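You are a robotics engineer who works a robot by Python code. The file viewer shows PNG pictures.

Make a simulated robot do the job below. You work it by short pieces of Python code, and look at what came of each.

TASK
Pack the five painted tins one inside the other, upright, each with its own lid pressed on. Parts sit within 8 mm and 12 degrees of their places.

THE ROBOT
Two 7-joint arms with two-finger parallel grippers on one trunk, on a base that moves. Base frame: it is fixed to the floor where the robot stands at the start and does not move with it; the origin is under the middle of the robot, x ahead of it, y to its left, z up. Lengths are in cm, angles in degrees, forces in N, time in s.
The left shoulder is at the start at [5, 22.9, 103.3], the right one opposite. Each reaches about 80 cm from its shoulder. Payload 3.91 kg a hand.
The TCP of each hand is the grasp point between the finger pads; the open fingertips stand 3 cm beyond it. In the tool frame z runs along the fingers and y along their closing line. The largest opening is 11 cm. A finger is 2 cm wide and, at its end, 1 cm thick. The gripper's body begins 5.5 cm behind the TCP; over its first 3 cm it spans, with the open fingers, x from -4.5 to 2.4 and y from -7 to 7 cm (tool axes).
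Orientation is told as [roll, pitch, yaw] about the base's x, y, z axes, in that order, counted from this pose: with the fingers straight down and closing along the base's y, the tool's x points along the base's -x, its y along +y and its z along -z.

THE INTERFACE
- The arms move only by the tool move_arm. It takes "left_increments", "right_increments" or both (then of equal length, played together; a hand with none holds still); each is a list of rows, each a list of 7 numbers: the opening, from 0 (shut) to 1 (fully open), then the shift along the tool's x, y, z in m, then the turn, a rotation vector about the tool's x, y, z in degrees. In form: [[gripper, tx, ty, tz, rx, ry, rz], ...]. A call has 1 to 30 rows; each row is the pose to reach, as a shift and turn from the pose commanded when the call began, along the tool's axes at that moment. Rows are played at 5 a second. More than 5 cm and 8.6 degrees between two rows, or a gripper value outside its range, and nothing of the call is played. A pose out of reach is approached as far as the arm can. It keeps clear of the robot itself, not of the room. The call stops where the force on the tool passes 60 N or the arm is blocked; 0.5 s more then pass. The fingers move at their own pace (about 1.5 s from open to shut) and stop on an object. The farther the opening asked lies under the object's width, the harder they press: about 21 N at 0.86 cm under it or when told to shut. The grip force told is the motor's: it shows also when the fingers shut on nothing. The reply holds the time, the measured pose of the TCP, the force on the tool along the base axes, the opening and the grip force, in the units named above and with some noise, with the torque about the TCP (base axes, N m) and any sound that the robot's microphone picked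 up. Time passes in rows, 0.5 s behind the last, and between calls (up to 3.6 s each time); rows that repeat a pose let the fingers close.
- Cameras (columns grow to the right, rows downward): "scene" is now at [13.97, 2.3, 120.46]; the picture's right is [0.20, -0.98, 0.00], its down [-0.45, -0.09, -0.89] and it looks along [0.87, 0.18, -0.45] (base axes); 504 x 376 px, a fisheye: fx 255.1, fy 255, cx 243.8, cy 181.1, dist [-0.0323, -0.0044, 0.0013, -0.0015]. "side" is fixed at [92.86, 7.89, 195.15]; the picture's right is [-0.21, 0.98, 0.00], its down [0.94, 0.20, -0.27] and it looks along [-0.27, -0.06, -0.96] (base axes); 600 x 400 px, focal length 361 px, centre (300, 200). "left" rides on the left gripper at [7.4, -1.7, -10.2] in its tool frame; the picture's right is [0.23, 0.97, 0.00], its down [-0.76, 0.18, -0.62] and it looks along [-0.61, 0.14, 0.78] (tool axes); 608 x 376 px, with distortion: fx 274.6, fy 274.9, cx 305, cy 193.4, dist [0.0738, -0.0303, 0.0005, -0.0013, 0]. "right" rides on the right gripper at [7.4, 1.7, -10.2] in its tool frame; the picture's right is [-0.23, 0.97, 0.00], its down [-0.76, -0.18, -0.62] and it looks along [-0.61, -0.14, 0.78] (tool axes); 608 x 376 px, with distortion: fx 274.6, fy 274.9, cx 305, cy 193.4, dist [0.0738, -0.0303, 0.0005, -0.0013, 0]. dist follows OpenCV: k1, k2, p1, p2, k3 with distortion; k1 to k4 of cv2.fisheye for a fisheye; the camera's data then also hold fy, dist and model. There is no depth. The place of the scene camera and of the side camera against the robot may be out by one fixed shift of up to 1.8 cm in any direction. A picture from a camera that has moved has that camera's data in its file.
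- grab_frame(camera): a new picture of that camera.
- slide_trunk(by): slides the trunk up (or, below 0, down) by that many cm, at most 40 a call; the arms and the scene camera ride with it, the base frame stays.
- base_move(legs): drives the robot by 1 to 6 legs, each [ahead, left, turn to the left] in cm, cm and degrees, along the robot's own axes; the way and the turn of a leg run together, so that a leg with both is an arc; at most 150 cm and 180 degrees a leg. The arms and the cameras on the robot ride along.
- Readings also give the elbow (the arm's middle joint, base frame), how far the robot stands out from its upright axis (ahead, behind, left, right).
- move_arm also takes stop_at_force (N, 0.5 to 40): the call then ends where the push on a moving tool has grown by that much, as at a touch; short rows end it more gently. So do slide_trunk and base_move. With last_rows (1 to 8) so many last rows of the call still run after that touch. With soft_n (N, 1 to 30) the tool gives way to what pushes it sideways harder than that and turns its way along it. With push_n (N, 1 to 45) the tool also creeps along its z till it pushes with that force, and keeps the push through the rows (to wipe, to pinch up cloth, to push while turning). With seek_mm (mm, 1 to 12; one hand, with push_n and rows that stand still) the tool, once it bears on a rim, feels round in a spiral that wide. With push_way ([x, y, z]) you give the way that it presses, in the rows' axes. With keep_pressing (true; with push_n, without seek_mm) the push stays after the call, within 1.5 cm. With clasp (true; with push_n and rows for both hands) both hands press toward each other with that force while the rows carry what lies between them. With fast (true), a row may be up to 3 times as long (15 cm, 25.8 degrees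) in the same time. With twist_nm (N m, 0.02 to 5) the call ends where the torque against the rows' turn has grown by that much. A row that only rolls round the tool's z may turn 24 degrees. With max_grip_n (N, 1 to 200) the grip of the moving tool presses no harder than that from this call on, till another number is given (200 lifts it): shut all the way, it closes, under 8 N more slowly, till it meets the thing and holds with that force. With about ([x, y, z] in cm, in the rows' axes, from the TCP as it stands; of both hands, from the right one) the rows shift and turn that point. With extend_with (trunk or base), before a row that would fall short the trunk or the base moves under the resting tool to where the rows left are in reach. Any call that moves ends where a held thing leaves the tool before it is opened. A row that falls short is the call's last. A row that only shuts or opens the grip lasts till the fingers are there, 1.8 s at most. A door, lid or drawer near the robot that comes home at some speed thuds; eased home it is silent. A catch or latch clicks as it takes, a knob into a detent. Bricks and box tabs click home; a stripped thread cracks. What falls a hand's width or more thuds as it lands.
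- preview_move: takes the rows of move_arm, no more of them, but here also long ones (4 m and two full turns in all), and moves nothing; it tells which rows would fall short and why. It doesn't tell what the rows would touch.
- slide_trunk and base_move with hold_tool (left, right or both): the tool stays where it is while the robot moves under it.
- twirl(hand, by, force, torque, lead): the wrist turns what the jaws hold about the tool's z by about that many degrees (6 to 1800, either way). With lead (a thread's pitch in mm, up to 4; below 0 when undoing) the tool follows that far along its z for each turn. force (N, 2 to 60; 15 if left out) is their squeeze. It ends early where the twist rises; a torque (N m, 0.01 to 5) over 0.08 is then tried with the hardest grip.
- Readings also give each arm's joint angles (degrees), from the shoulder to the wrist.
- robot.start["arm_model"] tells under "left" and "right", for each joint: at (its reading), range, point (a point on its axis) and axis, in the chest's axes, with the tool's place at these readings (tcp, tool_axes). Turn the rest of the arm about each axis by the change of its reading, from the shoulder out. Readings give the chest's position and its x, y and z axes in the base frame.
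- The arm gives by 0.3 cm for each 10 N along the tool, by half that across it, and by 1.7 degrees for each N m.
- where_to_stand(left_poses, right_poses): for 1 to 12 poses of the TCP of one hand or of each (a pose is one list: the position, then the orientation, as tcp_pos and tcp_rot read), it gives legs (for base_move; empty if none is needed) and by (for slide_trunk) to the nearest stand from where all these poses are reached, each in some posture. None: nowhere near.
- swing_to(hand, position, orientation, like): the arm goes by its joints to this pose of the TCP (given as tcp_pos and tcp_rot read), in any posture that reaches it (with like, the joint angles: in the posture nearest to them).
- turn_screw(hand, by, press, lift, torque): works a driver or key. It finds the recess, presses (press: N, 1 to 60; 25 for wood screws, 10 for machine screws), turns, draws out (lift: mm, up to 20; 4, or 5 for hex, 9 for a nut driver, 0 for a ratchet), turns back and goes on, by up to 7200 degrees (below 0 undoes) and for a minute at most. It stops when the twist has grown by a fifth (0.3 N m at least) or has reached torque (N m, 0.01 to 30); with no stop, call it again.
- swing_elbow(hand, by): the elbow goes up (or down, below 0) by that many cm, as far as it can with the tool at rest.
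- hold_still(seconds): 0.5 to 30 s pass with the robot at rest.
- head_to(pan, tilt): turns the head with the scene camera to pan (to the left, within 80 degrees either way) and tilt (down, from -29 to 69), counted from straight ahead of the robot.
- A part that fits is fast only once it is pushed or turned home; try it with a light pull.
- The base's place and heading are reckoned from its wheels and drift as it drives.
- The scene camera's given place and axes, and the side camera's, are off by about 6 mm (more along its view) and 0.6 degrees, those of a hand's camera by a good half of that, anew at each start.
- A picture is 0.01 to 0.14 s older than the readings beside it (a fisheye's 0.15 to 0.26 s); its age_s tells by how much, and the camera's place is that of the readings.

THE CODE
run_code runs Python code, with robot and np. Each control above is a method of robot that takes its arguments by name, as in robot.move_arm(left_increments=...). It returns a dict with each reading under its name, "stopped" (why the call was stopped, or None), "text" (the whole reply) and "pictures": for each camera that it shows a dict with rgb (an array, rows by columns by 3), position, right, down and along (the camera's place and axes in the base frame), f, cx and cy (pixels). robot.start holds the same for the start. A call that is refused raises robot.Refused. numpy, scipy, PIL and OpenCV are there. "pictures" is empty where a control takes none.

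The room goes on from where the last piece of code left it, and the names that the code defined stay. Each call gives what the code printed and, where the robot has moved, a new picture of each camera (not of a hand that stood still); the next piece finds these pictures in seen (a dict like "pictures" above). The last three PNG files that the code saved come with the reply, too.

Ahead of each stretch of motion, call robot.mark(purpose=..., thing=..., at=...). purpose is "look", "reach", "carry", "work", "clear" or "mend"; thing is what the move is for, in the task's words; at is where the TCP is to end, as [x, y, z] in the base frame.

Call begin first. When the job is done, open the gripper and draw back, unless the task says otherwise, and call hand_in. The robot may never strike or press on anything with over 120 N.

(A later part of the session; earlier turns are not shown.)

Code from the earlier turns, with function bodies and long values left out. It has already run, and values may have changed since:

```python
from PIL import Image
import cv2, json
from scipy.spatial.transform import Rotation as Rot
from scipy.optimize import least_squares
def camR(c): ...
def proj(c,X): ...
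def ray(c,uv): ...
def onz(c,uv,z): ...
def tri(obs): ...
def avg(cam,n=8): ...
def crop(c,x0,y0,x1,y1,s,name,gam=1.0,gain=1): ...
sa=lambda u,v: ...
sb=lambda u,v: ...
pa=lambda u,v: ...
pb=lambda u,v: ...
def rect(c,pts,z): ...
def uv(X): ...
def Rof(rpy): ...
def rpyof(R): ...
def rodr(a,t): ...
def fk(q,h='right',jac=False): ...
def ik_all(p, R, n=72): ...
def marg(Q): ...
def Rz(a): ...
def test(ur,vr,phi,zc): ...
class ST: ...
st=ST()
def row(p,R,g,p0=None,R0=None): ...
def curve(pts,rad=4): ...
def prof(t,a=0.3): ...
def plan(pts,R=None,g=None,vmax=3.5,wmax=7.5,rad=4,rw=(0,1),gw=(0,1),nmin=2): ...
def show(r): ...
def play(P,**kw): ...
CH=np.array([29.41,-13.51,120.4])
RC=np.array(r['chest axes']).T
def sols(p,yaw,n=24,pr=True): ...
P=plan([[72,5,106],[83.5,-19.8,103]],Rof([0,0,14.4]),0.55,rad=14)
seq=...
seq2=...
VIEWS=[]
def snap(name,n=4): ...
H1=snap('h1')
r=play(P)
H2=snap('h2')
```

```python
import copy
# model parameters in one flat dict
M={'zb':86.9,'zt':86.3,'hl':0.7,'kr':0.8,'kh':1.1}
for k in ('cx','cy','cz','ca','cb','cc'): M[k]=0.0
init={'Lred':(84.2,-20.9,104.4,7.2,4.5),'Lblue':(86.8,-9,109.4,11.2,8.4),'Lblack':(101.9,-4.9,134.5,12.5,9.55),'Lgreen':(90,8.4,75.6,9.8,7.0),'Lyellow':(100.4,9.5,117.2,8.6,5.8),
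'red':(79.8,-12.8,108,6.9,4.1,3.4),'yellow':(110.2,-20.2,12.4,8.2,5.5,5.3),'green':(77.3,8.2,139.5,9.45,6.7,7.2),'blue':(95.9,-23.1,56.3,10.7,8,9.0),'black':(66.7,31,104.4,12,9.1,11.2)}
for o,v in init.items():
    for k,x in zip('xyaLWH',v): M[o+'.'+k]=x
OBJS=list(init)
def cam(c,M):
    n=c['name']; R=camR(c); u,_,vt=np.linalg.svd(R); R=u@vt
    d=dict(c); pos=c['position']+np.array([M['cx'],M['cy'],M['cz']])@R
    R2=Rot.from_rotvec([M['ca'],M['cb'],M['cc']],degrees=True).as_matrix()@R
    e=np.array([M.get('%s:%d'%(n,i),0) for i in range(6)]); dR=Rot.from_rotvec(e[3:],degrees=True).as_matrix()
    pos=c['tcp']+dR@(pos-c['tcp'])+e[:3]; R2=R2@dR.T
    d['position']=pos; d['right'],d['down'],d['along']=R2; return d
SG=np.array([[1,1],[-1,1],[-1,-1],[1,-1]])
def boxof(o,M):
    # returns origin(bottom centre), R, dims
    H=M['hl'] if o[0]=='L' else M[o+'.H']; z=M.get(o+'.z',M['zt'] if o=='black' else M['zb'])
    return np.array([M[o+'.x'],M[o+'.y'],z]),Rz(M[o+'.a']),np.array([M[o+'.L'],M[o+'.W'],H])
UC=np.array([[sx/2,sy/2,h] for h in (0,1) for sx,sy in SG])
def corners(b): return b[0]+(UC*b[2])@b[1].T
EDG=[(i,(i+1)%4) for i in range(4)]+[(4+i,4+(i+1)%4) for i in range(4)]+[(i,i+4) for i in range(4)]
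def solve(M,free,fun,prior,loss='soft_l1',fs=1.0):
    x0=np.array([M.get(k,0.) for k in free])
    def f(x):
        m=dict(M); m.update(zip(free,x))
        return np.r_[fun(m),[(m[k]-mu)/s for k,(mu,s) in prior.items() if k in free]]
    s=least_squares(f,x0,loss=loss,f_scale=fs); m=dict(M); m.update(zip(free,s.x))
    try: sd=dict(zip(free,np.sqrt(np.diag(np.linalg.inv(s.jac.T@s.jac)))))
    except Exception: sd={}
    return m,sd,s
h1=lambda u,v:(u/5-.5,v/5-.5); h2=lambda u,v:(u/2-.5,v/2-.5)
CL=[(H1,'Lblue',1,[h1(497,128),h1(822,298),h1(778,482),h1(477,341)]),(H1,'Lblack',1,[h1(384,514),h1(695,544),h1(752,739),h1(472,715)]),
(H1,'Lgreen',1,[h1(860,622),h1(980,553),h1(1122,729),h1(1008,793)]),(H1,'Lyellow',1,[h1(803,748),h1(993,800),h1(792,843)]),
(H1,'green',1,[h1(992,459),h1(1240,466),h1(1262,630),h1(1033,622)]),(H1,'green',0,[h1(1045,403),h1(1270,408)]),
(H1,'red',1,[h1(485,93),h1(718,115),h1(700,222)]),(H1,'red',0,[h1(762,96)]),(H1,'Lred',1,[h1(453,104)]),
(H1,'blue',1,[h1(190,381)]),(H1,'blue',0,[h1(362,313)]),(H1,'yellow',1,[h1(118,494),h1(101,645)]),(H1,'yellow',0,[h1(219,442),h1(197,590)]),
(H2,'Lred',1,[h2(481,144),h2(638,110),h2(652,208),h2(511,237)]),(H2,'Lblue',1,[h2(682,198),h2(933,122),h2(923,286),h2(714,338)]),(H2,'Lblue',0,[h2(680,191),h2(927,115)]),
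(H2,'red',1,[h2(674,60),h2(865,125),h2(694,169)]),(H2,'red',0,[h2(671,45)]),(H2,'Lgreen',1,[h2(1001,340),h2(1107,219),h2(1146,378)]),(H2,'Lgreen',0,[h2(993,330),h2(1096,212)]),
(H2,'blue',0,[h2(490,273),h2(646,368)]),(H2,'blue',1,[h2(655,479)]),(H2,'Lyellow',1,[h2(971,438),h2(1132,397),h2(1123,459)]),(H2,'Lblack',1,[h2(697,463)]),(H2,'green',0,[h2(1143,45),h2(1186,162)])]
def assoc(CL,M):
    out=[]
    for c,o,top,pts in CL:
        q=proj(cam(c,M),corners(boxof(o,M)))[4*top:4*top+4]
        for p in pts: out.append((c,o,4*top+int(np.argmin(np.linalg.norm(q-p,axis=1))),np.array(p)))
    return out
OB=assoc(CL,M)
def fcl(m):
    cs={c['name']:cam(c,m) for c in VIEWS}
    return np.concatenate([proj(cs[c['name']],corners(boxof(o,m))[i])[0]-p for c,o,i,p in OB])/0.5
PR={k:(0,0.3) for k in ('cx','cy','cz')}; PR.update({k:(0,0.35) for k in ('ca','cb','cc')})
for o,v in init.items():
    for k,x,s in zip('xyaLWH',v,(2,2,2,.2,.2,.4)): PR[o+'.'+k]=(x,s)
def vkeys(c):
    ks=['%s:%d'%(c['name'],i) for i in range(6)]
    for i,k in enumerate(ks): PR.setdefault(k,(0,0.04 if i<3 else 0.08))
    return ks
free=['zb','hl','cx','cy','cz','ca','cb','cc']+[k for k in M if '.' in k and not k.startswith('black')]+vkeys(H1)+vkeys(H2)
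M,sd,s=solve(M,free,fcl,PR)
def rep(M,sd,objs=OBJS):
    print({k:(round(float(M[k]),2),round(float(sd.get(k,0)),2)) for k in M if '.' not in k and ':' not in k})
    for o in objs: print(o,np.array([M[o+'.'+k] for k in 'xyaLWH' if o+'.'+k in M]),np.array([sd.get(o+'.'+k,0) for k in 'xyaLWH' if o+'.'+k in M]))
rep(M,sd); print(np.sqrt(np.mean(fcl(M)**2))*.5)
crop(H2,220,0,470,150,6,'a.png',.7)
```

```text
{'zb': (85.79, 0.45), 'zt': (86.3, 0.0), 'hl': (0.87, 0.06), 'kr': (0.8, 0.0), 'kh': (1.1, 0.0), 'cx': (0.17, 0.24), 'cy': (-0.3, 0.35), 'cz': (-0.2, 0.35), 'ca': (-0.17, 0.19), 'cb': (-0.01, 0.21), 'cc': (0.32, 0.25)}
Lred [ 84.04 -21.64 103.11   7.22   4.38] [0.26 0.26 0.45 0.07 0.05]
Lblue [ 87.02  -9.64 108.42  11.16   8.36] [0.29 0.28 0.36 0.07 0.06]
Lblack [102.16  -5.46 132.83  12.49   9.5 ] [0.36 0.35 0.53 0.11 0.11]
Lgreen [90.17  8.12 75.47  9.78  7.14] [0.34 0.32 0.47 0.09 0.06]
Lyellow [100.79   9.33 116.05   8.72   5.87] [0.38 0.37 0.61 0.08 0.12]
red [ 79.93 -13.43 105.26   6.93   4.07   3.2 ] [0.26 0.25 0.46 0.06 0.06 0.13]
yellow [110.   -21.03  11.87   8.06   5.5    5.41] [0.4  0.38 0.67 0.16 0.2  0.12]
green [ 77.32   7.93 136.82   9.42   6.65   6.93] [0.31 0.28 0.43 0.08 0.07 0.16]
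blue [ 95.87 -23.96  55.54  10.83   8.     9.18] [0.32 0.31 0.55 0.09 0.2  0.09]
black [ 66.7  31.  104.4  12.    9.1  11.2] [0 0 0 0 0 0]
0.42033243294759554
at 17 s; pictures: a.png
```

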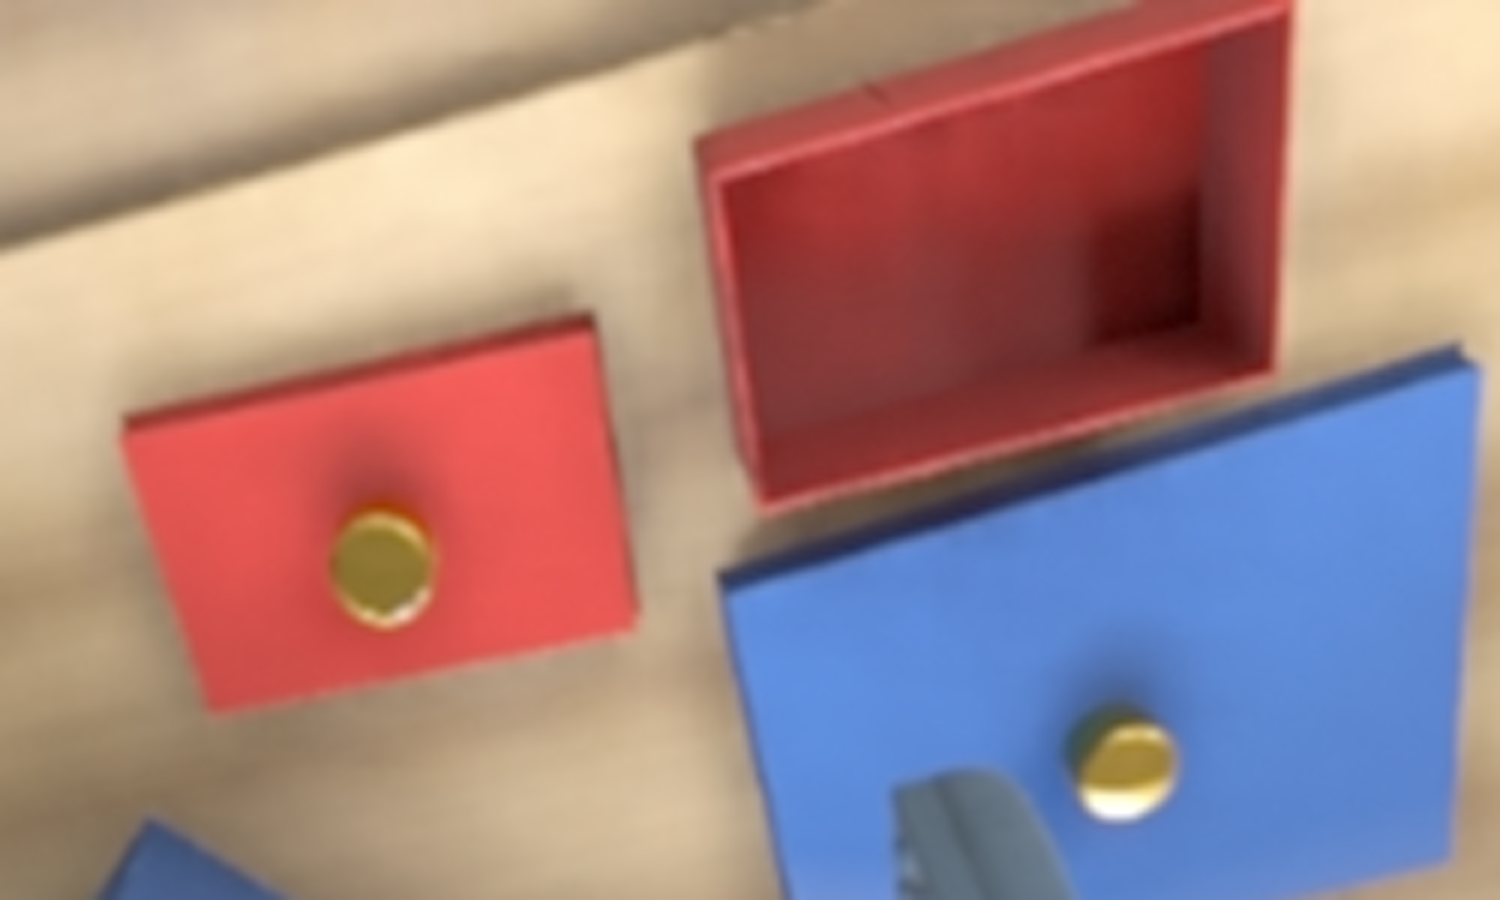

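```python
robot.mark(purpose="reach",thing="red lid",at=[84.05,-21.65,93.0])
r=play(plan([[84.05,-21.65,97],[84.05,-21.65,93]],Rof([0,0,13.1]),0.3,vmax=2.5)); H3=snap('h3'); crop(H3,190,0,520,280,4,'a.png',.7)
a=np.hstack([crop(c,x,y,x+60,y+70,8,None,.7) for c,x,y in ((H1,175,150),(H2,215,140),(H3,240,135))]); b=np.hstack([crop(c,x,y,x+60,y+70,8,None,.7) for c,x,y in ((H1,400,105),(H2,355,115),(H3,325,120))])
Image.fromarray(np.vstack([a,b])).save('b.png')
```

```text
time_s: 18.6
right_tcp_pos: [84.17, -21.7, 93.09]
right_tcp_rot: [-0.1, 0.1, 13.4]
right_wrist_force: [-0.4, 0.4, 0.6]
right_moment: [0.01, -0.05, -0.03]
right_finger_gap: 3.48
right_grasp_force: 0.0
right_joint angles: [98.2, 122.5, -111.2, 121.4, -101.2, 80.4, -132.1]
right_elbow: [68.32, -46.7, 117.65]
right joints allow a turn about the tool's z of: [310.0, -40.0]
chest position: [29.45, -13.47, 120.32]
stops so far: 1
cmd [ 84.05 -21.65  93.  ] [ 0.   0.  13.1]
at 19 s; pictures: scene, right, side, a.png, b.png
```

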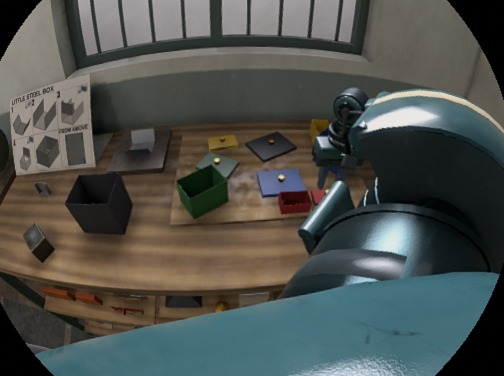

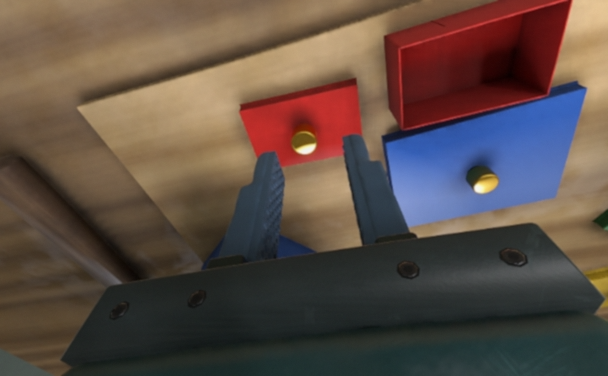

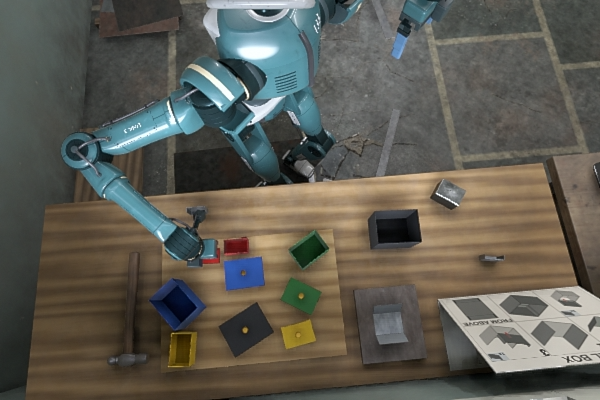

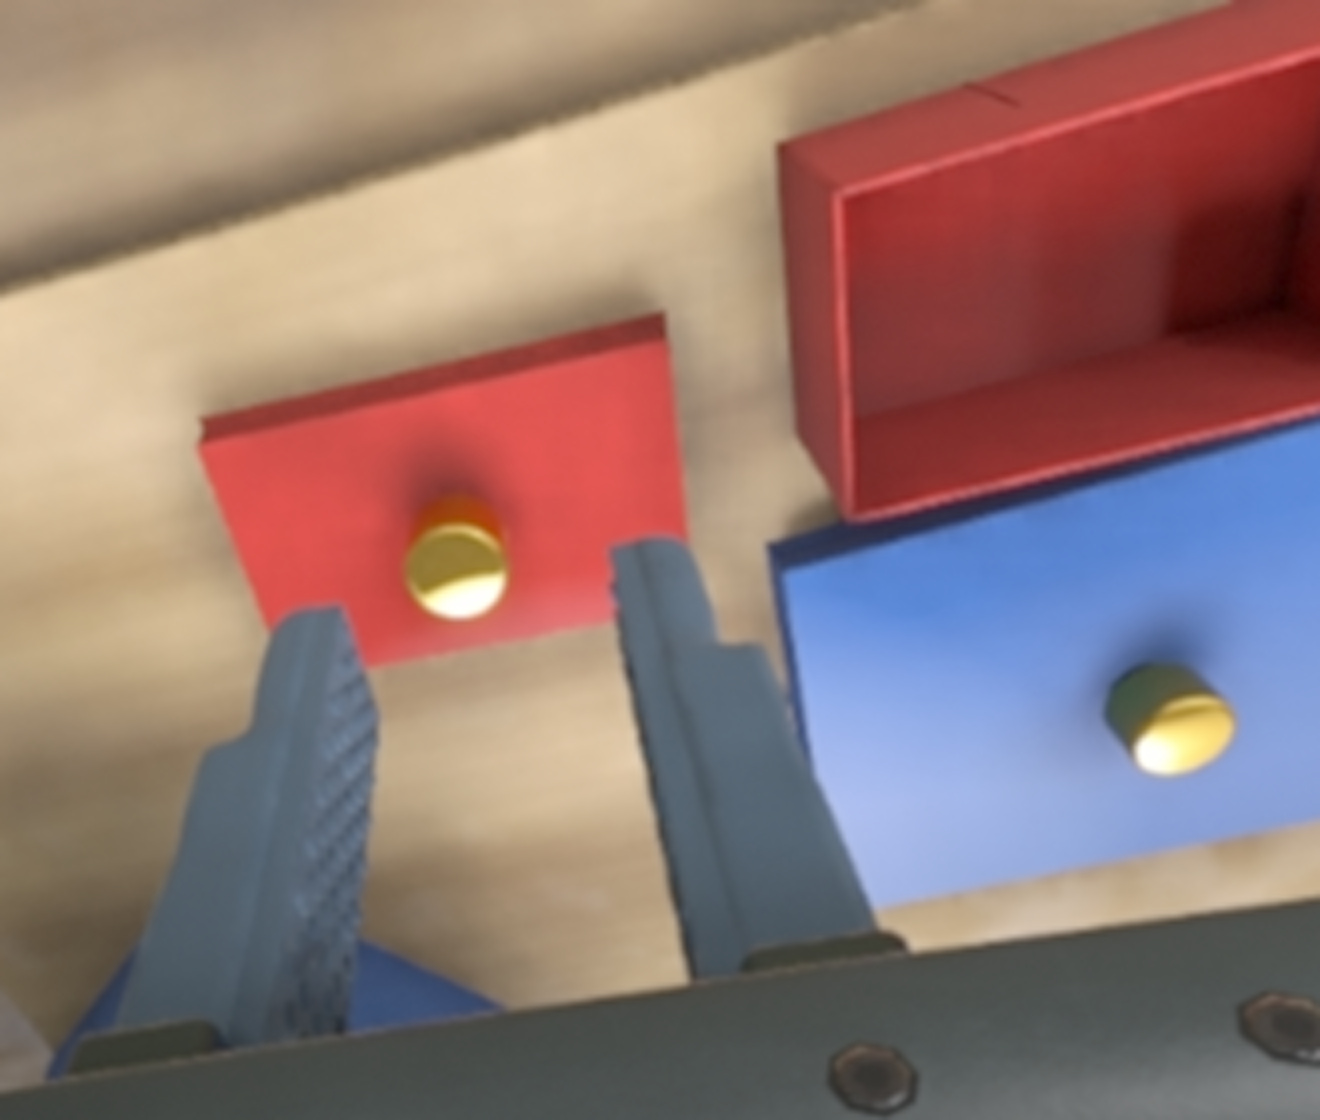

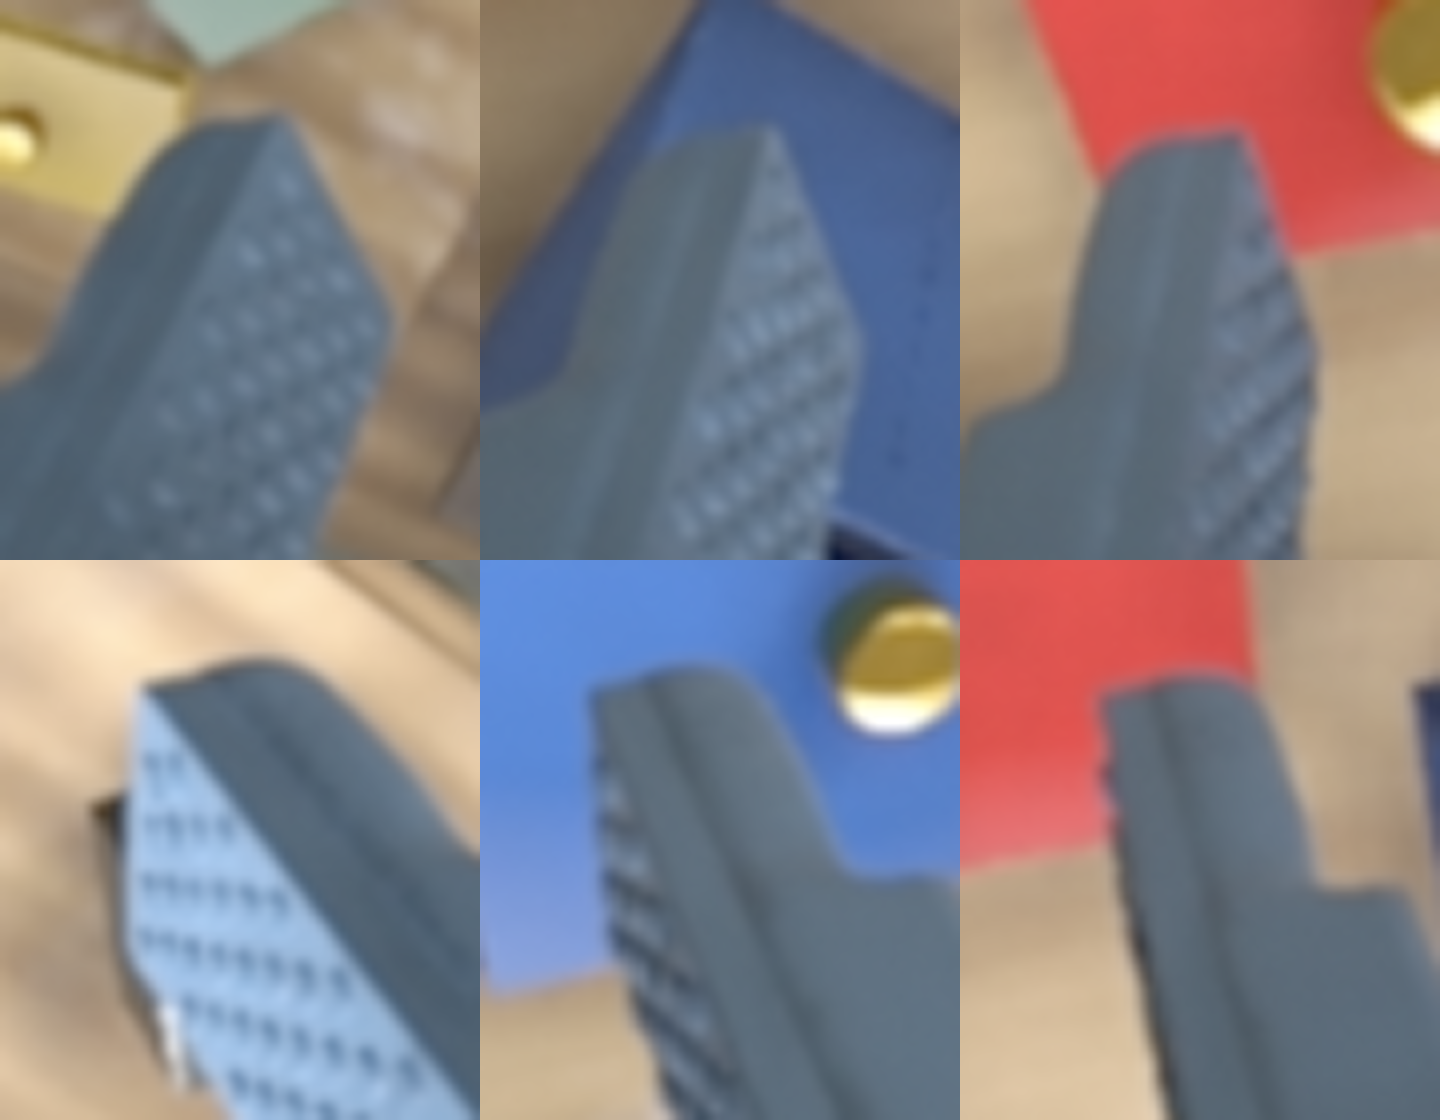

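```python
from scipy.ndimage import map_coordinates, gaussian_filter1d
for c in VIEWS: Rt=Rof(c['rot']); print(Rt.T@(c['position']-c['tcp']),np.round(camR(c)@Rt,4).ravel()*100)
RCT=np.array([[-0.2279,0.9737,0],[-0.7610,-0.1781,-0.6238],[-0.6074,-0.1422,0.7816]]); u_,_,v_=np.linalg.svd(RCT); RCT=u_@v_
PCT=np.array([7.4,1.73,-10.2])
def toolcam(M):
    c=dict(H1); c['name']='tool'; c['position']=PCT; c['right'],c['down'],c['along']=RCT; c['tcp']=np.zeros(3); return cam(c,M)
FP=[(1,-10.99,175+285/8,150+113/8),(-1,-10.99,175+397/8,150+325/8),(1,10.99,400+142/8,105+125/8),(-1,10.99,400+122/8,105+380/8),
(1,-6.19,215+292/8,140+122/8),(-1,-6.19,215+386/8,140+345/8),(1,6.19,355+107/8,115+130/8),(1,-3.48,240+284/8,135+128/8),(-1,-3.48,240+362/8,135+352/8),(1,3.48,325+138/8,120+137/8)]
FP=np.array(FP); M.update(fw=1.0,fz=3.0,fg=0.0); PR.update(fw=(1,.1),fz=(3,.05),fg=(0,.1))
def ffing(m):
    X=np.c_[FP[:,0]*m['fw'],FP[:,1]/2+np.sign(FP[:,1])*m['fg'],np.full(len(FP),m['fz'])]
    return (proj(toolcam(m),X)-(FP[:,2:]-.5)).ravel()/0.6
m0=dict(M); m0.update({k:0 for k in ('cx','cy','cz','ca','cb','cc')})
m,sd,s=solve(m0,['cx','cy','cz','ca','cb','cc','fw','fz','fg'],ffing,PR); rep(m,sd,[]); print(ffing(m)*.6, toolcam(m)['position'])
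```

```text
[  7.43   1.78 -10.22] [-22.66  97.39   0.27 -76.29 -17.58 -62.21 -60.54 -14.3   78.29]
[  7.41   1.79 -10.36] [-22.89  97.34   0.08 -76.13 -17.86 -62.32 -60.67 -14.32  78.2 ]
[  7.5    1.74 -10.19] [-22.75  97.38   0.03 -76.36 -17.82 -62.07 -60.44 -14.14  78.4 ]
{'zb': (85.79, 0.0), 'zt': (86.3, 0.0), 'hl': (0.87, 0.0), 'kr': (0.8, 0.0), 'kh': (1.1, 0.0), 'cx': (-0.36, 0.09), 'cy': (-0.35, 0.1), 'cz': (-0.14, 0.11), 'ca': (-0.07, 0.35), 'cb': (-0.01, 0.31), 'cc': (-0.05, 0.17), 'fw': (0.95, 0.02), 'fz': (3.0, 0.05), 'fg': (0.07, 0.03)}
[-0.04  0.06  0.04 -0.17 -0.4  -0.11  1.26  0.62  0.24  0.54 -0.23 -0.04 -0.05 -0.06  0.06 -0.13 -0.05 -0.2  -0.23 -0.28] [  7.83   1.46 -10.09]
at 19 s; pictures: none, as the robot has not moved
```

```python
print(r['pictures']['right']['position'],seen['right']['position'],H3['position'],robot.grab_frame(camera='right')['pictures']['right']['position'])
def hit(b,C,X,pad=0.0):
    o=(C-b[0])@b[1]; d=(X-C)@b[1]; lo=np.array([-b[2][0]/2,-b[2][1]/2,0])-pad; hi=np.array([b[2][0]/2,b[2][1]/2,b[2][2]])+pad
    with np.errstate(all='ignore'): t1=(lo-o)/d; t2=(hi-o)/d
    tn=np.minimum(t1,t2).max(1); tf=np.maximum(t1,t2).min(1); return (tn<tf)&(tf>0),tn
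def gmask(c,M):
    tc=toolcam(M); m=np.zeros((376,608),np.uint8)
    cv2.fillPoly(m,[np.array([[55,376],[55,355],[104,281],[535,218],[608,290],[608,376]])],1)
    for s in (1,-1):
        g=c['gap']/2
        for (z0,z1,t,w) in ((3.05,0.8,1.15,1.05),(1.2,-5.5,1.8,1.1),(-4.4,-6,1.9,1.5)):
            X=[[x,s*y,z] for x in (-w,w) for y in (g-.05,g+t) for z in (z0,z1)]
            cv2.fillConvexPoly(m,cv2.convexHull(np.round(proj(tc,X)).astype(np.int32)),1)
    return cv2.dilate(m,np.ones((9,9),np.uint8))
def getbox(c,o,M):
    h=c.get('held',{})
    if o in h: return h[o](c,M)
    return boxof(o,M)
EF={i:(4,i) for i in range(4)}; EF.update({4+i:(5,i) for i in range(4)}); EF.update({8+i:(i,(i-1)%4) for i in range(4)})
FN=np.array([[0,1,0],[-1,0,0],[0,-1,0],[1,0,0],[0,0,-1],[0,0,1.]]); FC=np.array([[0,.5,.5],[-.5,0,.5],[0,-.5,.5],[.5,0,.5],[0,0,0],[0,0,1]])
def edges(c,M,objs=None,sr=3,step=5,thr=4):
    cc=cam(c,M); C=cc['position']; mask=gmask(c,M); present=c.get('objs',OBJS); B={o:getbox(c,o,M) for o in present}; out=[]
    img=c['rgb']
    for o in (objs or present):
        if o not in B: continue
        b=B[o]; vis=np.einsum('ij,ij->i',FN@b[1].T,C-(b[0]+(FC*b[2])@b[1].T))>0
        for ei,(i,j) in enumerate(EDG):
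            f1,f2=EF[ei]; sil=vis[f1]!=vis[f2]
            if not(sil or (vis[f1] and vis[f2] and o[0]=='L' and 4<=ei<8)): continue
            t=np.linspace(0,1,201); Uc=UC[i]+np.outer(t,UC[j]-UC[i]); X=b[0]+(Uc*b[2])@b[1].T
            q=(X-C)@camR(cc).T; ok=(q[:,2]>0)&(np.hypot(q[:,0],q[:,1])<1.3*q[:,2])
            if ok.sum()<5: continue
            Uc,X=Uc[ok],X[ok]; p=proj(cc,X); s=np.r_[0,np.cumsum(np.linalg.norm(np.diff(p,axis=0),axis=1))]
            if s[-1]<9: continue
            idx=np.searchsorted(s,np.arange(3.5,s[-1]-3.5,step)); T=np.gradient(p,axis=0)[idx]; T/=np.linalg.norm(T,axis=1)[:,None]; N=np.c_[-T[:,1],T[:,0]]
            Uc,X,p=Uc[idx],X[idx],p[idx]
            pin=proj(cc,X+0.02*(b[0]+b[1][:,2]*b[2][2]/2-X)); N*=np.sign(np.einsum('ij,ij->i',N,p-pin))[:,None]
            ok=(p[:,0]>5)&(p[:,0]<602)&(p[:,1]>4)&(p[:,1]<370)
            ok&=mask[np.clip(p[:,1].astype(int),0,375),np.clip(p[:,0].astype(int),0,607)]==0
            for o2,b2 in B.items():
                if o2!=o: h,tn=hit(b2,C,X,0.25); ok&=~(h&(tn<1)&~((o=='L'+o2)&hit(b2,C,X,0.25)[0]&(tn>0.97)))
            for k in np.where(ok)[0]:
                ss=np.arange(-sr-2,sr+2.01,.25); pp=p[k]+ss[:,None,None]*N[k]+np.arange(-2,3)[None,:,None]*T[k]
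                pr=np.stack([map_coordinates(img[:,:,ch],[pp[...,1],pp[...,0]],order=1,mode='nearest').mean(1) for ch in range(3)],1)
                gr=np.linalg.norm(gaussian_filter1d(pr,2,axis=0,order=1),axis=1)*4; m=8+np.argmax(gr[8:-8])
                if gr[m]<thr or gr[m]<gr[m-1] or gr[m]<gr[m+1]: continue
                d=ss[m]+.25*.5*(gr[m-1]-gr[m+1])/(gr[m-1]-2*gr[m]+gr[m+1]-1e-9)
                out.append((o,ei,Uc[k],p[k]+d*N[k],N[k]))
    E={}
    for o in set(x[0] for x in out):
        L=[x for x in out if x[0]==o]; E[o]=tuple(np.array([x[i] for x in L]) for i in range(1,5))
    return E
def fedge(m,EE,sig=0.8):
    out=[]
    for c,E in EE:
        cc=cam(c,m)
        for o,(ei,Uc,p,N) in E.items():
            b=getbox(c,o,m); out.append(np.einsum('ij,ij->i',proj(cc,b[0]+(Uc*b[2])@b[1].T)-p,N)+m.get('eb',0))
    x=np.concatenate(out); return np.sign(x)*np.sqrt(np.log1p((x/.6)**2))*.6/sig
def overlay(c,M,E=None,box=(0,0,608,300),s=2.5,name='a.png',objs=None,gam=.7):
    x0,y0,x1,y1=box; a=crop(c,x0,y0,x1,y1,s,None,gam).copy(); cc=cam(c,M)
    T=lambda p:np.round(((p-[x0,y0]+.5)*s-.5)*16).astype(np.int32)
    for o in (objs or c.get('objs',OBJS)):
        K=corners(getbox(c,o,M))
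        for i,j in EDG:
            X=K[i]+np.outer(np.linspace(0,1,12),K[j]-K[i]); q=(X-cc['position'])@camR(cc).T; ok=(q[:,2]>0)&(np.hypot(q[:,0],q[:,1])<1.4*q[:,2])
            if ok.sum()>1: cv2.polylines(a,[T(proj(cc,X[ok]))],False,(0,255,255) if o[0]=='L' else (255,255,255),1,cv2.LINE_AA,4)
    for o,e in (E or {}).items():
        for p in T(e[2]): cv2.circle(a,tuple(int(v) for v in p),28,(255,0,255),-1,cv2.LINE_AA,4)
    Image.fromarray(a).save(name)
CK=['cx','cy','cz','ca','cb','cc','fw','fz','fg']
h3=lambda u,v:(190+u/4-.5,v/4-.5)
CL+=[(H3,'Lred',1,[h3(199,441),h3(667,339)]),(H3,'Lred',0,[h3(203,417),h3(665,313)]),(H3,'red',1,[h3(833,187),h3(847,522)]),(H3,'red',0,[h3(778,146),h3(799,437)]),(H3,'Lblue',1,[h3(782,570),(586,88)]),(H3,'Lblue',0,[h3(768,544),(578,81)])]
OB=assoc(CL,M)
free=['zb','hl']+CK+[k for k in M if '.' in k and not k.startswith('black')]+sum([vkeys(c) for c in VIEWS],[])
M,sd,s=solve(M,free,lambda m:np.r_[fcl(m),ffing(m)],PR); rep(M,sd,['Lred','red'])
PR['eb']=(0,.3); M['eb']=0
for it in range(2):
    EE=[(c,edges(c,M,sr=2)) for c in VIEWS]
    M,sd,s=solve(M,free+['eb'],lambda m:np.r_[fedge(m,EE),fcl(m)*.5,ffing(m)],PR,loss='linear')
rep(M,sd); print([np.array([M[k] for k in vkeys(c)]) for c in VIEWS])
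overlay(H3,M,EE[2][1],(220,0,608,240),4,'a.png'); overlay(H2,M,EE[1][1],(170,0,608,260),3.5,'b.png'); overlay(H1,M,EE[0][1],(0,0,400,200),4,'c.png')
```

```text
Traceback (most recent call last):
  File "code18", line 2, in <module>
    print(r['pictures']['right']['position'],seen['right']['position'],H3['position'],robot.grab_frame(camera='right')['pictures']['right']['position'])
          ~~~~~~~~~~~~~^^^^^^^^^
KeyError: 'right'
at 19 s; pictures: none, as the robot has not moved
```

```python
print(H3['position'],robot.grab_frame(camera='right')['pictures']['right']['position'])
def hit(b,C,X,pad=0.0):
    o=(C-b[0])@b[1]; d=(X-C)@b[1]; lo=np.array([-b[2][0]/2,-b[2][1]/2,0])-pad; hi=np.array([b[2][0]/2,b[2][1]/2,b[2][2]])+pad
    with np.errstate(all='ignore'): t1=(lo-o)/d; t2=(hi-o)/d
    tn=np.minimum(t1,t2).max(1); tf=np.maximum(t1,t2).min(1); return (tn<tf)&(tf>0),tn
def gmask(c,M):
    tc=toolcam(M); m=np.zeros((376,608),np.uint8)
    cv2.fillPoly(m,[np.array([[55,376],[55,355],[104,281],[535,218],[608,290],[608,376]],np.int32)],1)
    for s in (1,-1):
        g=c['gap']/2
        for (z0,z1,t,w) in ((3.05,0.8,1.15,1.05),(1.2,-5.5,1.8,1.1),(-4.4,-6,1.9,1.5)):
            X=[[x,s*y,z] for x in (-w,w) for y in (g-.05,g+t) for z in (z0,z1)]
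            cv2.fillConvexPoly(m,cv2.convexHull(np.round(proj(tc,X)).astype(np.int32)),1)
    return cv2.dilate(m,np.ones((9,9),np.uint8))
def getbox(c,o,M):
    h=c.get('held',{})
    if o in h: return h[o](c,M)
    return boxof(o,M)
EF={i:(4,i) for i in range(4)}; EF.update({4+i:(5,i) for i in range(4)}); EF.update({8+i:(i,(i-1)%4) for i in range(4)})
FN=np.array([[0,1,0],[-1,0,0],[0,-1,0],[1,0,0],[0,0,-1],[0,0,1.]]); FC=np.array([[0,.5,.5],[-.5,0,.5],[0,-.5,.5],[.5,0,.5],[0,0,0],[0,0,1]])
def edges(c,M,objs=None,sr=3,step=5,thr=4):
    cc=cam(c,M); C=cc['position']; mask=gmask(c,M); present=c.get('objs',OBJS); B={o:getbox(c,o,M) for o in present}; out=[]
    img=c['rgb']; chs=[np.ascontiguousarray(img[:,:,ch]) for ch in range(3)]
    for o in (objs or present):
        if o not in B: continue
        b=B[o]; vis=np.einsum('ij,ij->i',FN@b[1].T,C-(b[0]+(FC*b[2])@b[1].T))>0
        for ei,(i,j) in enumerate(EDG):
            f1,f2=EF[ei]; sil=vis[f1]!=vis[f2]
            if not(sil or (vis[f1] and vis[f2] and o[0]=='L' and 4<=ei<8)): continue
            t=np.linspace(0,1,201); Uc=UC[i]+np.outer(t,UC[j]-UC[i]); X=b[0]+(Uc*b[2])@b[1].T
            q=(X-C)@camR(cc).T; ok=(q[:,2]>0)&(np.hypot(q[:,0],q[:,1])<1.3*q[:,2])
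            if ok.sum()<5: continue
            Uc,X=Uc[ok],X[ok]; p=proj(cc,X); s=np.r_[0,np.cumsum(np.linalg.norm(np.diff(p,axis=0),axis=1))]
            if s[-1]<9: continue
            idx=np.searchsorted(s,np.arange(3.5,s[-1]-3.5,step)); T=np.gradient(p,axis=0)[idx]; T/=np.linalg.norm(T,axis=1)[:,None]; N=np.c_[-T[:,1],T[:,0]]
            Uc,X,p=Uc[idx],X[idx],p[idx]
            pin=proj(cc,X+0.02*(b[0]+b[1][:,2]*b[2][2]/2-X)); N*=np.sign(np.einsum('ij,ij->i',N,p-pin))[:,None]
            ok=(p[:,0]>5)&(p[:,0]<602)&(p[:,1]>4)&(p[:,1]<370)
            ok&=mask[np.clip(p[:,1].astype(int),0,375),np.clip(p[:,0].astype(int),0,607)]==0
            for o2,b2 in B.items():
                if o2!=o: h,tn=hit(b2,C,X,0.25); ok&=~(h&(tn<1)&~((o=='L'+o2)&(tn>0.9)))
            for k in np.where(ok)[0]:
                ss=np.arange(-sr-2,sr+2.01,.25); pp=p[k]+ss[:,None,None]*N[k]+np.arange(-2,3)[None,:,None]*T[k]
                pr=np.stack([map_coordinates(ch,[pp[...,1],pp[...,0]],order=1,mode='nearest').mean(1) for ch in chs],1)
                gr=np.linalg.norm(gaussian_filter1d(pr,2,axis=0,order=1),axis=1)*4; m=8+np.argmax(gr[8:-8])
                if gr[m]<thr or gr[m]<gr[m-1] or gr[m]<gr[m+1]: continue
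                d=ss[m]+.25*.5*(gr[m-1]-gr[m+1])/(gr[m-1]-2*gr[m]+gr[m+1]-1e-9)
                out.append((o,ei,Uc[k],p[k]+d*N[k],N[k]))
    E={}
    for o in set(x[0] for x in out):
        L=[x for x in out if x[0]==o]; E[o]=tuple(np.array([x[i] for x in L]) for i in range(1,5))
    return E
def fedge(m,EE,sig=0.8):
    out=[]
    for c,E in EE:
        cc=cam(c,m)
        for o,(ei,Uc,p,N) in E.items():
            b=getbox(c,o,m); out.append(np.einsum('ij,ij->i',proj(cc,b[0]+(Uc*b[2])@b[1].T)-p,N)+m.get('eb',0))
    x=np.concatenate(out); return np.sign(x)*np.sqrt(np.log1p((x/.6)**2))*.6/sig
def overlay(c,M,E=None,box=(0,0,608,300),s=2.5,name='a.png',objs=None,gam=.7):
    x0,y0,x1,y1=box; a=crop(c,x0,y0,x1,y1,s,None,gam).copy(); cc=cam(c,M)
    T=lambda p:np.round(((p-[x0,y0]+.5)*s-.5)*16).astype(np.int32)
    for o in (objs or c.get('objs',OBJS)):
        K=corners(getbox(c,o,M))
        for i,j in EDG:
            X=K[i]+np.outer(np.linspace(0,1,12),K[j]-K[i]); q=(X-cc['position'])@camR(cc).T; ok=(q[:,2]>0)&(np.hypot(q[:,0],q[:,1])<1.4*q[:,2])
            if ok.sum()>1: cv2.polylines(a,[T(proj(cc,X[ok]))],False,(0,255,255) if o[0]=='L' else (255,255,255),1,cv2.LINE_AA,4)
    for o,e in (E or {}).items():
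        for p in T(e[2]): cv2.circle(a,tuple(int(v) for v in p),28,(255,0,255),-1,cv2.LINE_AA,4)
    Image.fromarray(a).save(name)
CK=['cx','cy','cz','ca','cb','cc','fw','fz','fg']
h3=lambda u,v:(190+u/4-.5,v/4-.5)
CL+=[(H3,'Lred',1,[h3(199,441),h3(667,339)]),(H3,'Lred',0,[h3(203,417),h3(665,313)]),(H3,'red',1,[h3(833,187),h3(847,522)]),(H3,'red',0,[h3(778,146),h3(799,437)]),(H3,'Lblue',1,[h3(782,570),(586,88)]),(H3,'Lblue',0,[h3(768,544),(578,81)])]
OB=assoc(CL,M)
free=['zb','hl']+CK+[k for k in M if '.' in k and not k.startswith('black')]+sum([vkeys(c) for c in VIEWS],[])
M,sd,s=solve(M,free,lambda m:np.r_[fcl(m),ffing(m)],PR); rep(M,sd,['Lred','red'])
PR['eb']=(0,.3); M['eb']=0
for it in range(2):
    EE=[(c,edges(c,M,sr=2)) for c in VIEWS]
    M,sd,s=solve(M,free+['eb'],lambda m:np.r_[fedge(m,EE),fcl(m)*.5,ffing(m)],PR,loss='linear')
rep(M,sd); print([np.array([M[k] for k in vkeys(c)]) for c in VIEWS])
overlay(H3,M,EE[2][1],(220,0,608,240),4,'a.png'); overlay(H2,M,EE[1][1],(170,0,608,260),3.5,'b.png'); overlay(H1,M,EE[0][1],(0,0,400,200),4,'c.png')
```

```text
[ 76.48 -21.72 103.29] [ 76.48 -21.72 103.29]
{'zb': (85.84, 0.15), 'zt': (86.3, 0.0), 'hl': (0.85, 0.05), 'kr': (0.8, 0.0), 'kh': (1.1, 0.0), 'cx': (-0.31, 0.04), 'cy': (-0.29, 0.05), 'cz': (-0.13, 0.11), 'ca': (-0.3, 0.15), 'cb': (0.16, 0.13), 'cc': (-0.02, 0.12), 'fw': (0.94, 0.02), 'fz': (3.0, 0.05), 'fg': (0.07, 0.03)}
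Lred [ 83.98 -22.14 102.64   7.2    4.37] [0.09 0.04 0.32 0.05 0.05]
red [ 79.96 -13.91 105.06   6.94   4.16   3.05] [0.08 0.05 0.32 0.04 0.04 0.07]
{'zb': (85.83, 0.12), 'zt': (86.3, 0.0), 'hl': (1.0, 0.02), 'kr': (0.8, 0.0), 'kh': (1.1, 0.0), 'cx': (-0.3, 0.03), 'cy': (-0.31, 0.04), 'cz': (-0.2, 0.1), 'ca': (-0.16, 0.09), 'cb': (0.22, 0.08), 'cc': (-0.08, 0.07), 'fw': (0.95, 0.01), 'fz': (2.98, 0.05), 'fg': (0.08, 0.02), 'eb': (0.09, 0.07)}
Lred [ 84.   -22.14 102.75   7.23   4.44] [0.07 0.04 0.21 0.03 0.02]
Lblue [ 87.05 -10.2  107.87  11.14   8.37] [0.07 0.04 0.13 0.04 0.03]
Lblack [102.19  -6.2  132.5   12.41   9.62] [0.1  0.06 0.42 0.08 0.08]
Lgreen [90.43  7.52 74.57  9.84  7.04] [0.08 0.07 0.27 0.05 0.03]
Lyellow [100.93   8.6  115.58   8.65   5.8 ] [0.11 0.08 0.54 0.08 0.1 ]
red [ 79.97 -13.92 105.     6.92   4.21   3.2 ] [0.06 0.04 0.18 0.03 0.03 0.05]
yellow [110.03 -21.82  11.1    8.13   5.49   5.37] [0.14 0.13 0.82 0.13 0.2  0.15]
green [ 77.51   7.44 136.58   9.44   6.67   6.99] [0.07 0.06 0.34 0.07 0.07 0.14]
blue [ 95.76 -24.54  54.95  10.85   8.     9.14] [0.12 0.07 0.37 0.06 0.2  0.1 ]
black [ 66.7  31.  104.4  12.    9.1  11.2] [0 0 0 0 0 0]
[array([-0.  , -0.01,  0.01, -0.01,  0.03, -0.04]), array([-0.02,  0.01, -0.01,  0.01, -0.  ,  0.01]), array([ 0.04,  0.01,  0.01, -0.03, -0.02,  0.  ])]
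at 19 s; pictures: a.png, b.png, c.png
```

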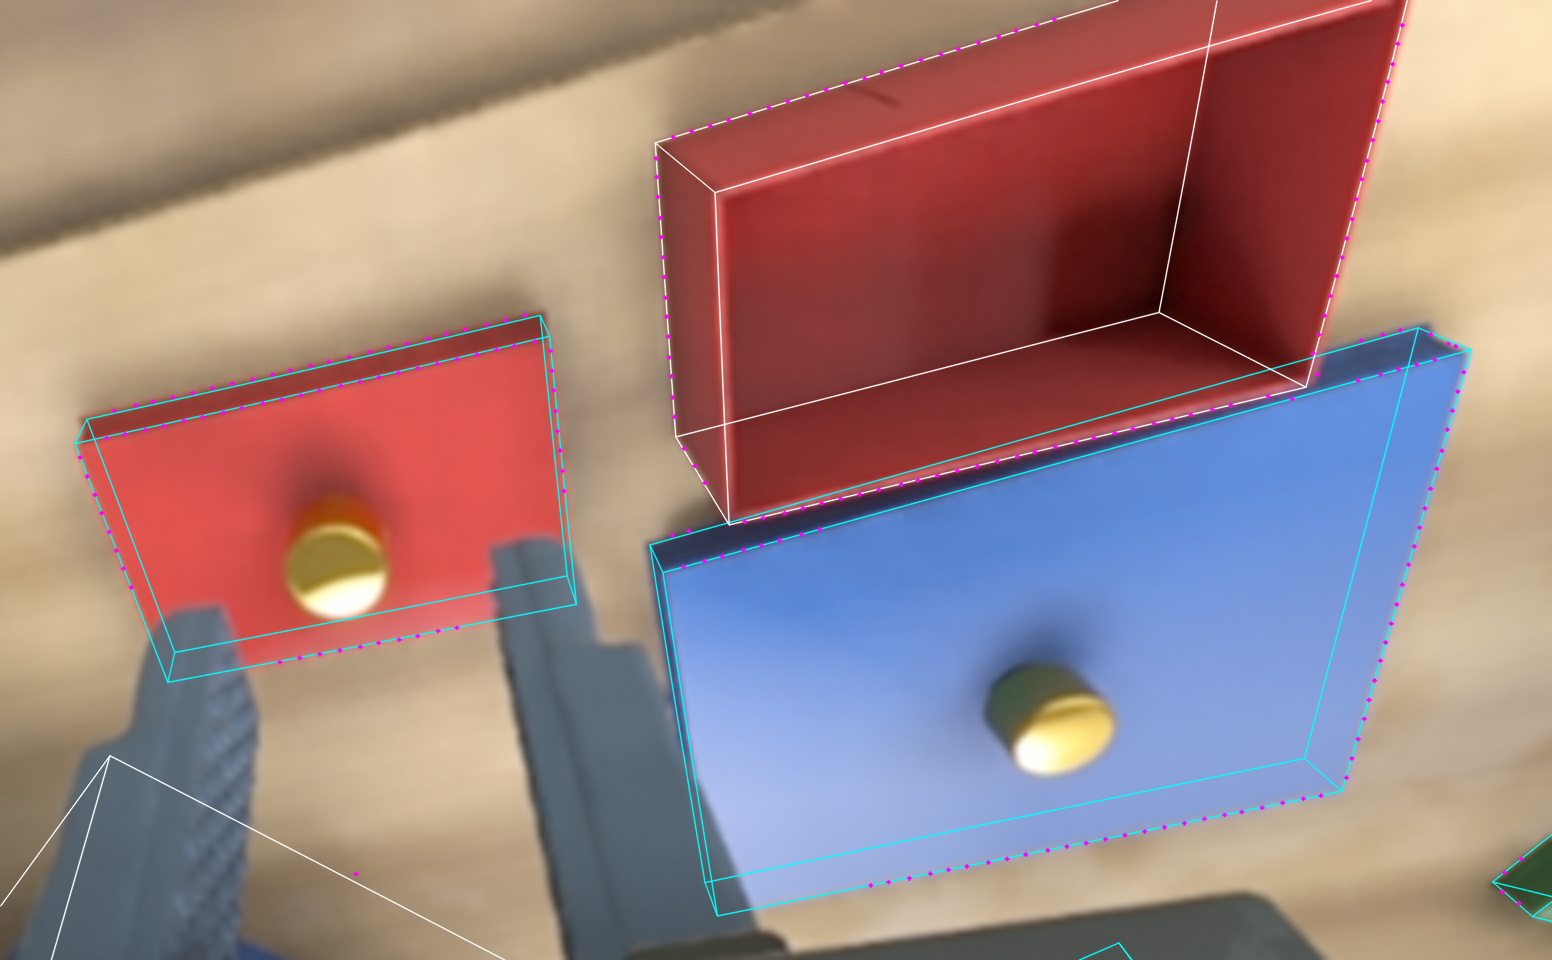

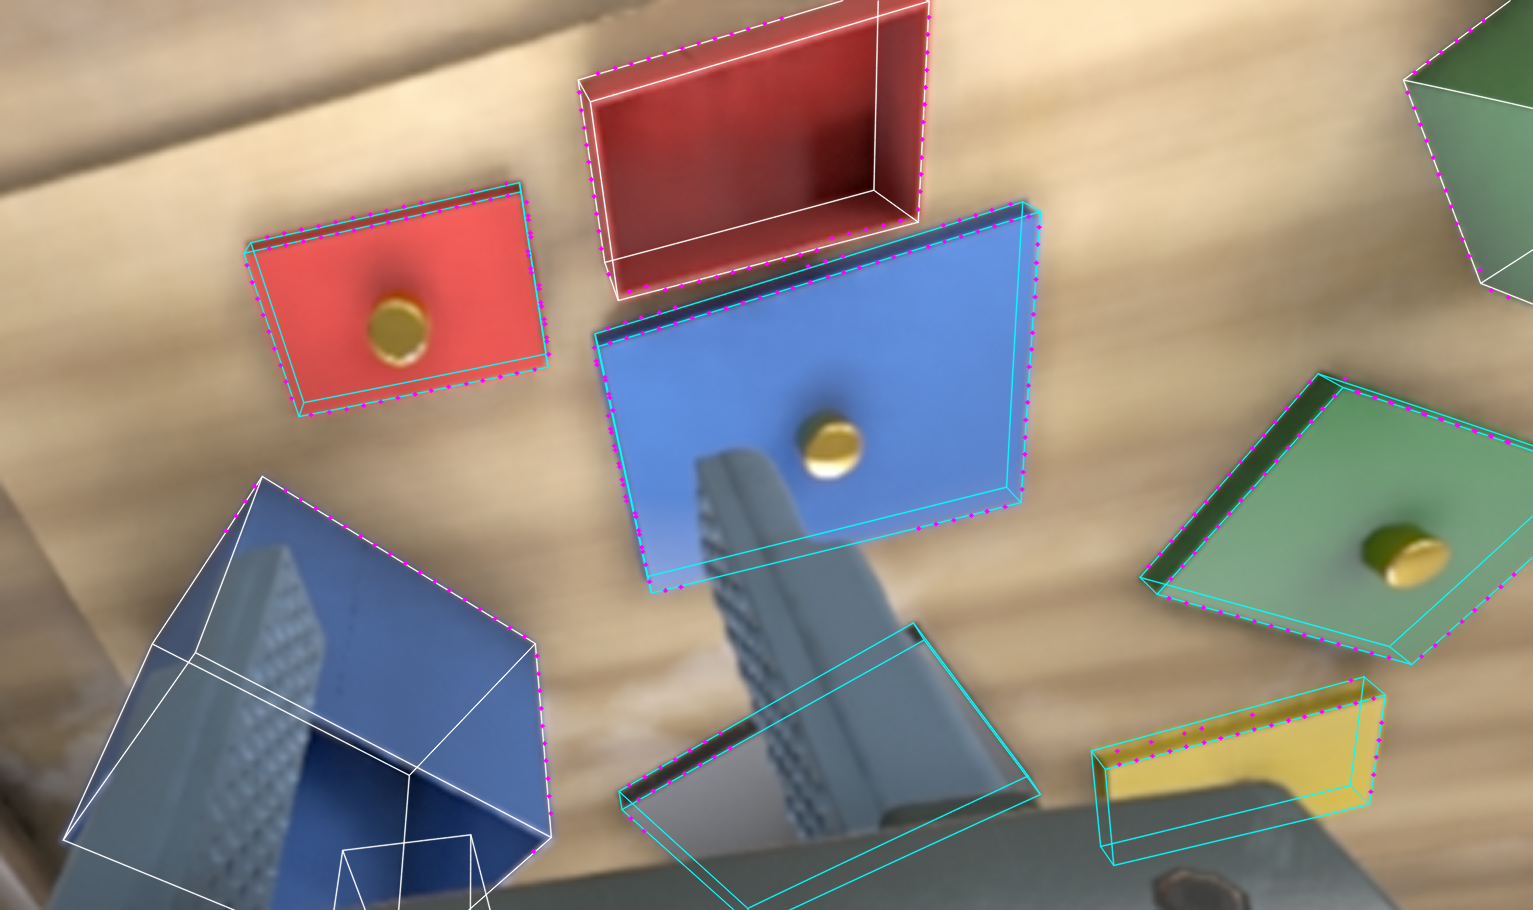

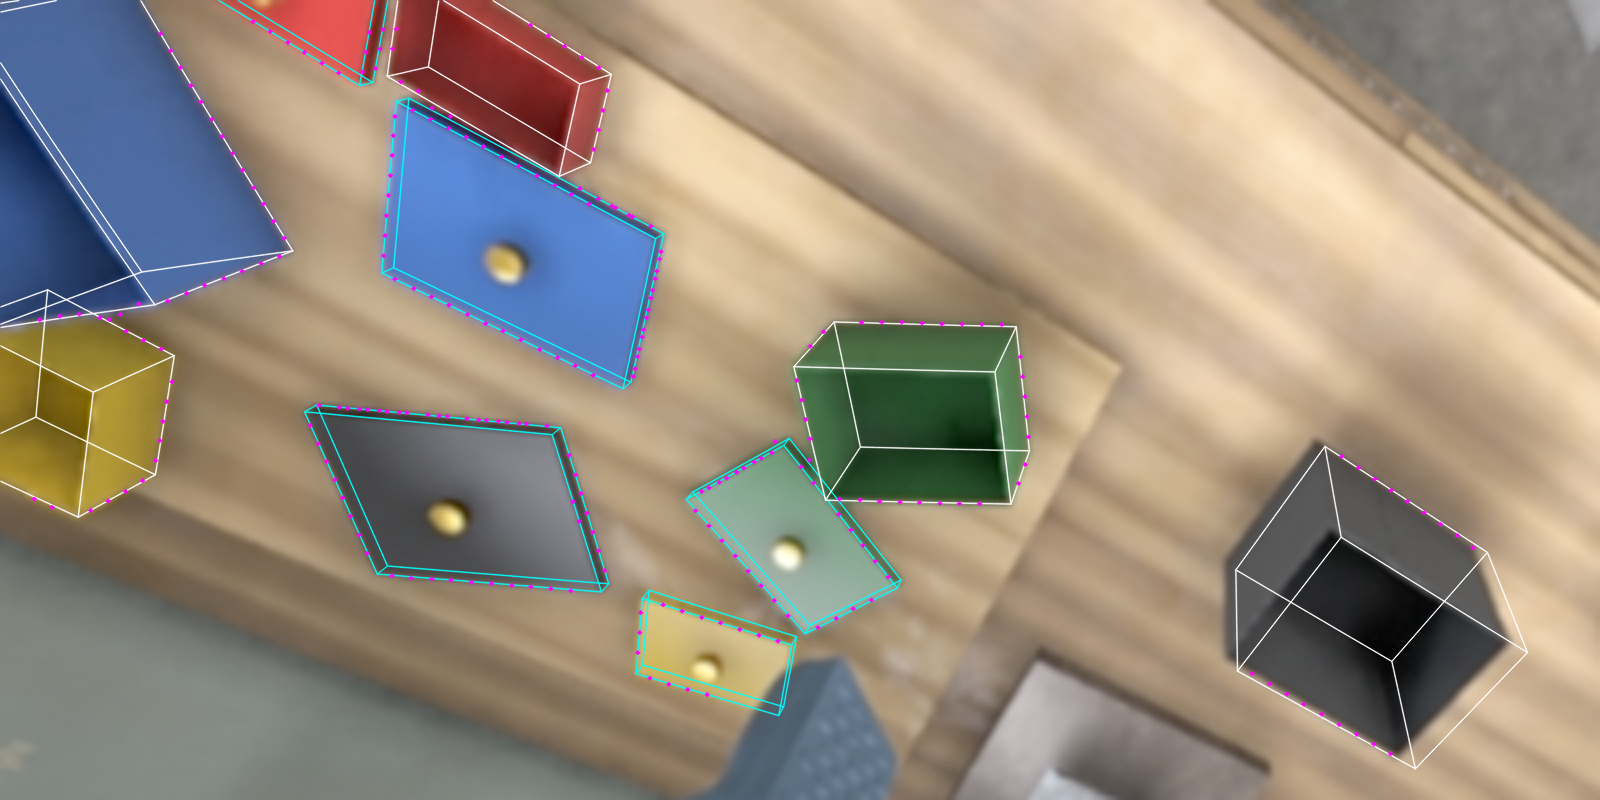

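```python
H3b=avg('right',12)
a=np.hstack([crop(H3b,x,y,x+36,y+36,14,None,.6) for x,y in ((228,92),(338,66),(566,68))]); b=np.hstack([crop(c,x,y,x+36,y+36,14,None,.6) for c,x,y in ((H3b,372,122),(H2,486,148),(H2,532,96))])
Image.fromarray(np.vstack([a,b])).save('b.png')
cc=cam(H3,M)
for o in ('Lred','Lblue'):
    for h in (0,1.0,1.2,1.4): print(o,h,(proj(cc,[M[o+'.x'],M[o+'.y'],M['zb']+M['hl']+h])[0]-[220,0]+.5)*4)
print(np.linalg.norm(np.diff(onz(cc,[(220+287/4,142),(220+389/4,142)],88),axis=0)))
```

```text
Lred 0 [338.18 528.83]
Lred 1.0 [337.7  557.69]
Lred 1.2 [337.6  563.77]
Lred 1.4 [337.49 569.97]
Lblue 0 [1020.77  688.18]
Lblue 1.0 [1049.72  721.31]
Lblue 1.2 [1055.82  728.29]
Lblue 1.4 [1062.03  735.38]
1.56813369382993
at 19 s; pictures: b.png
```

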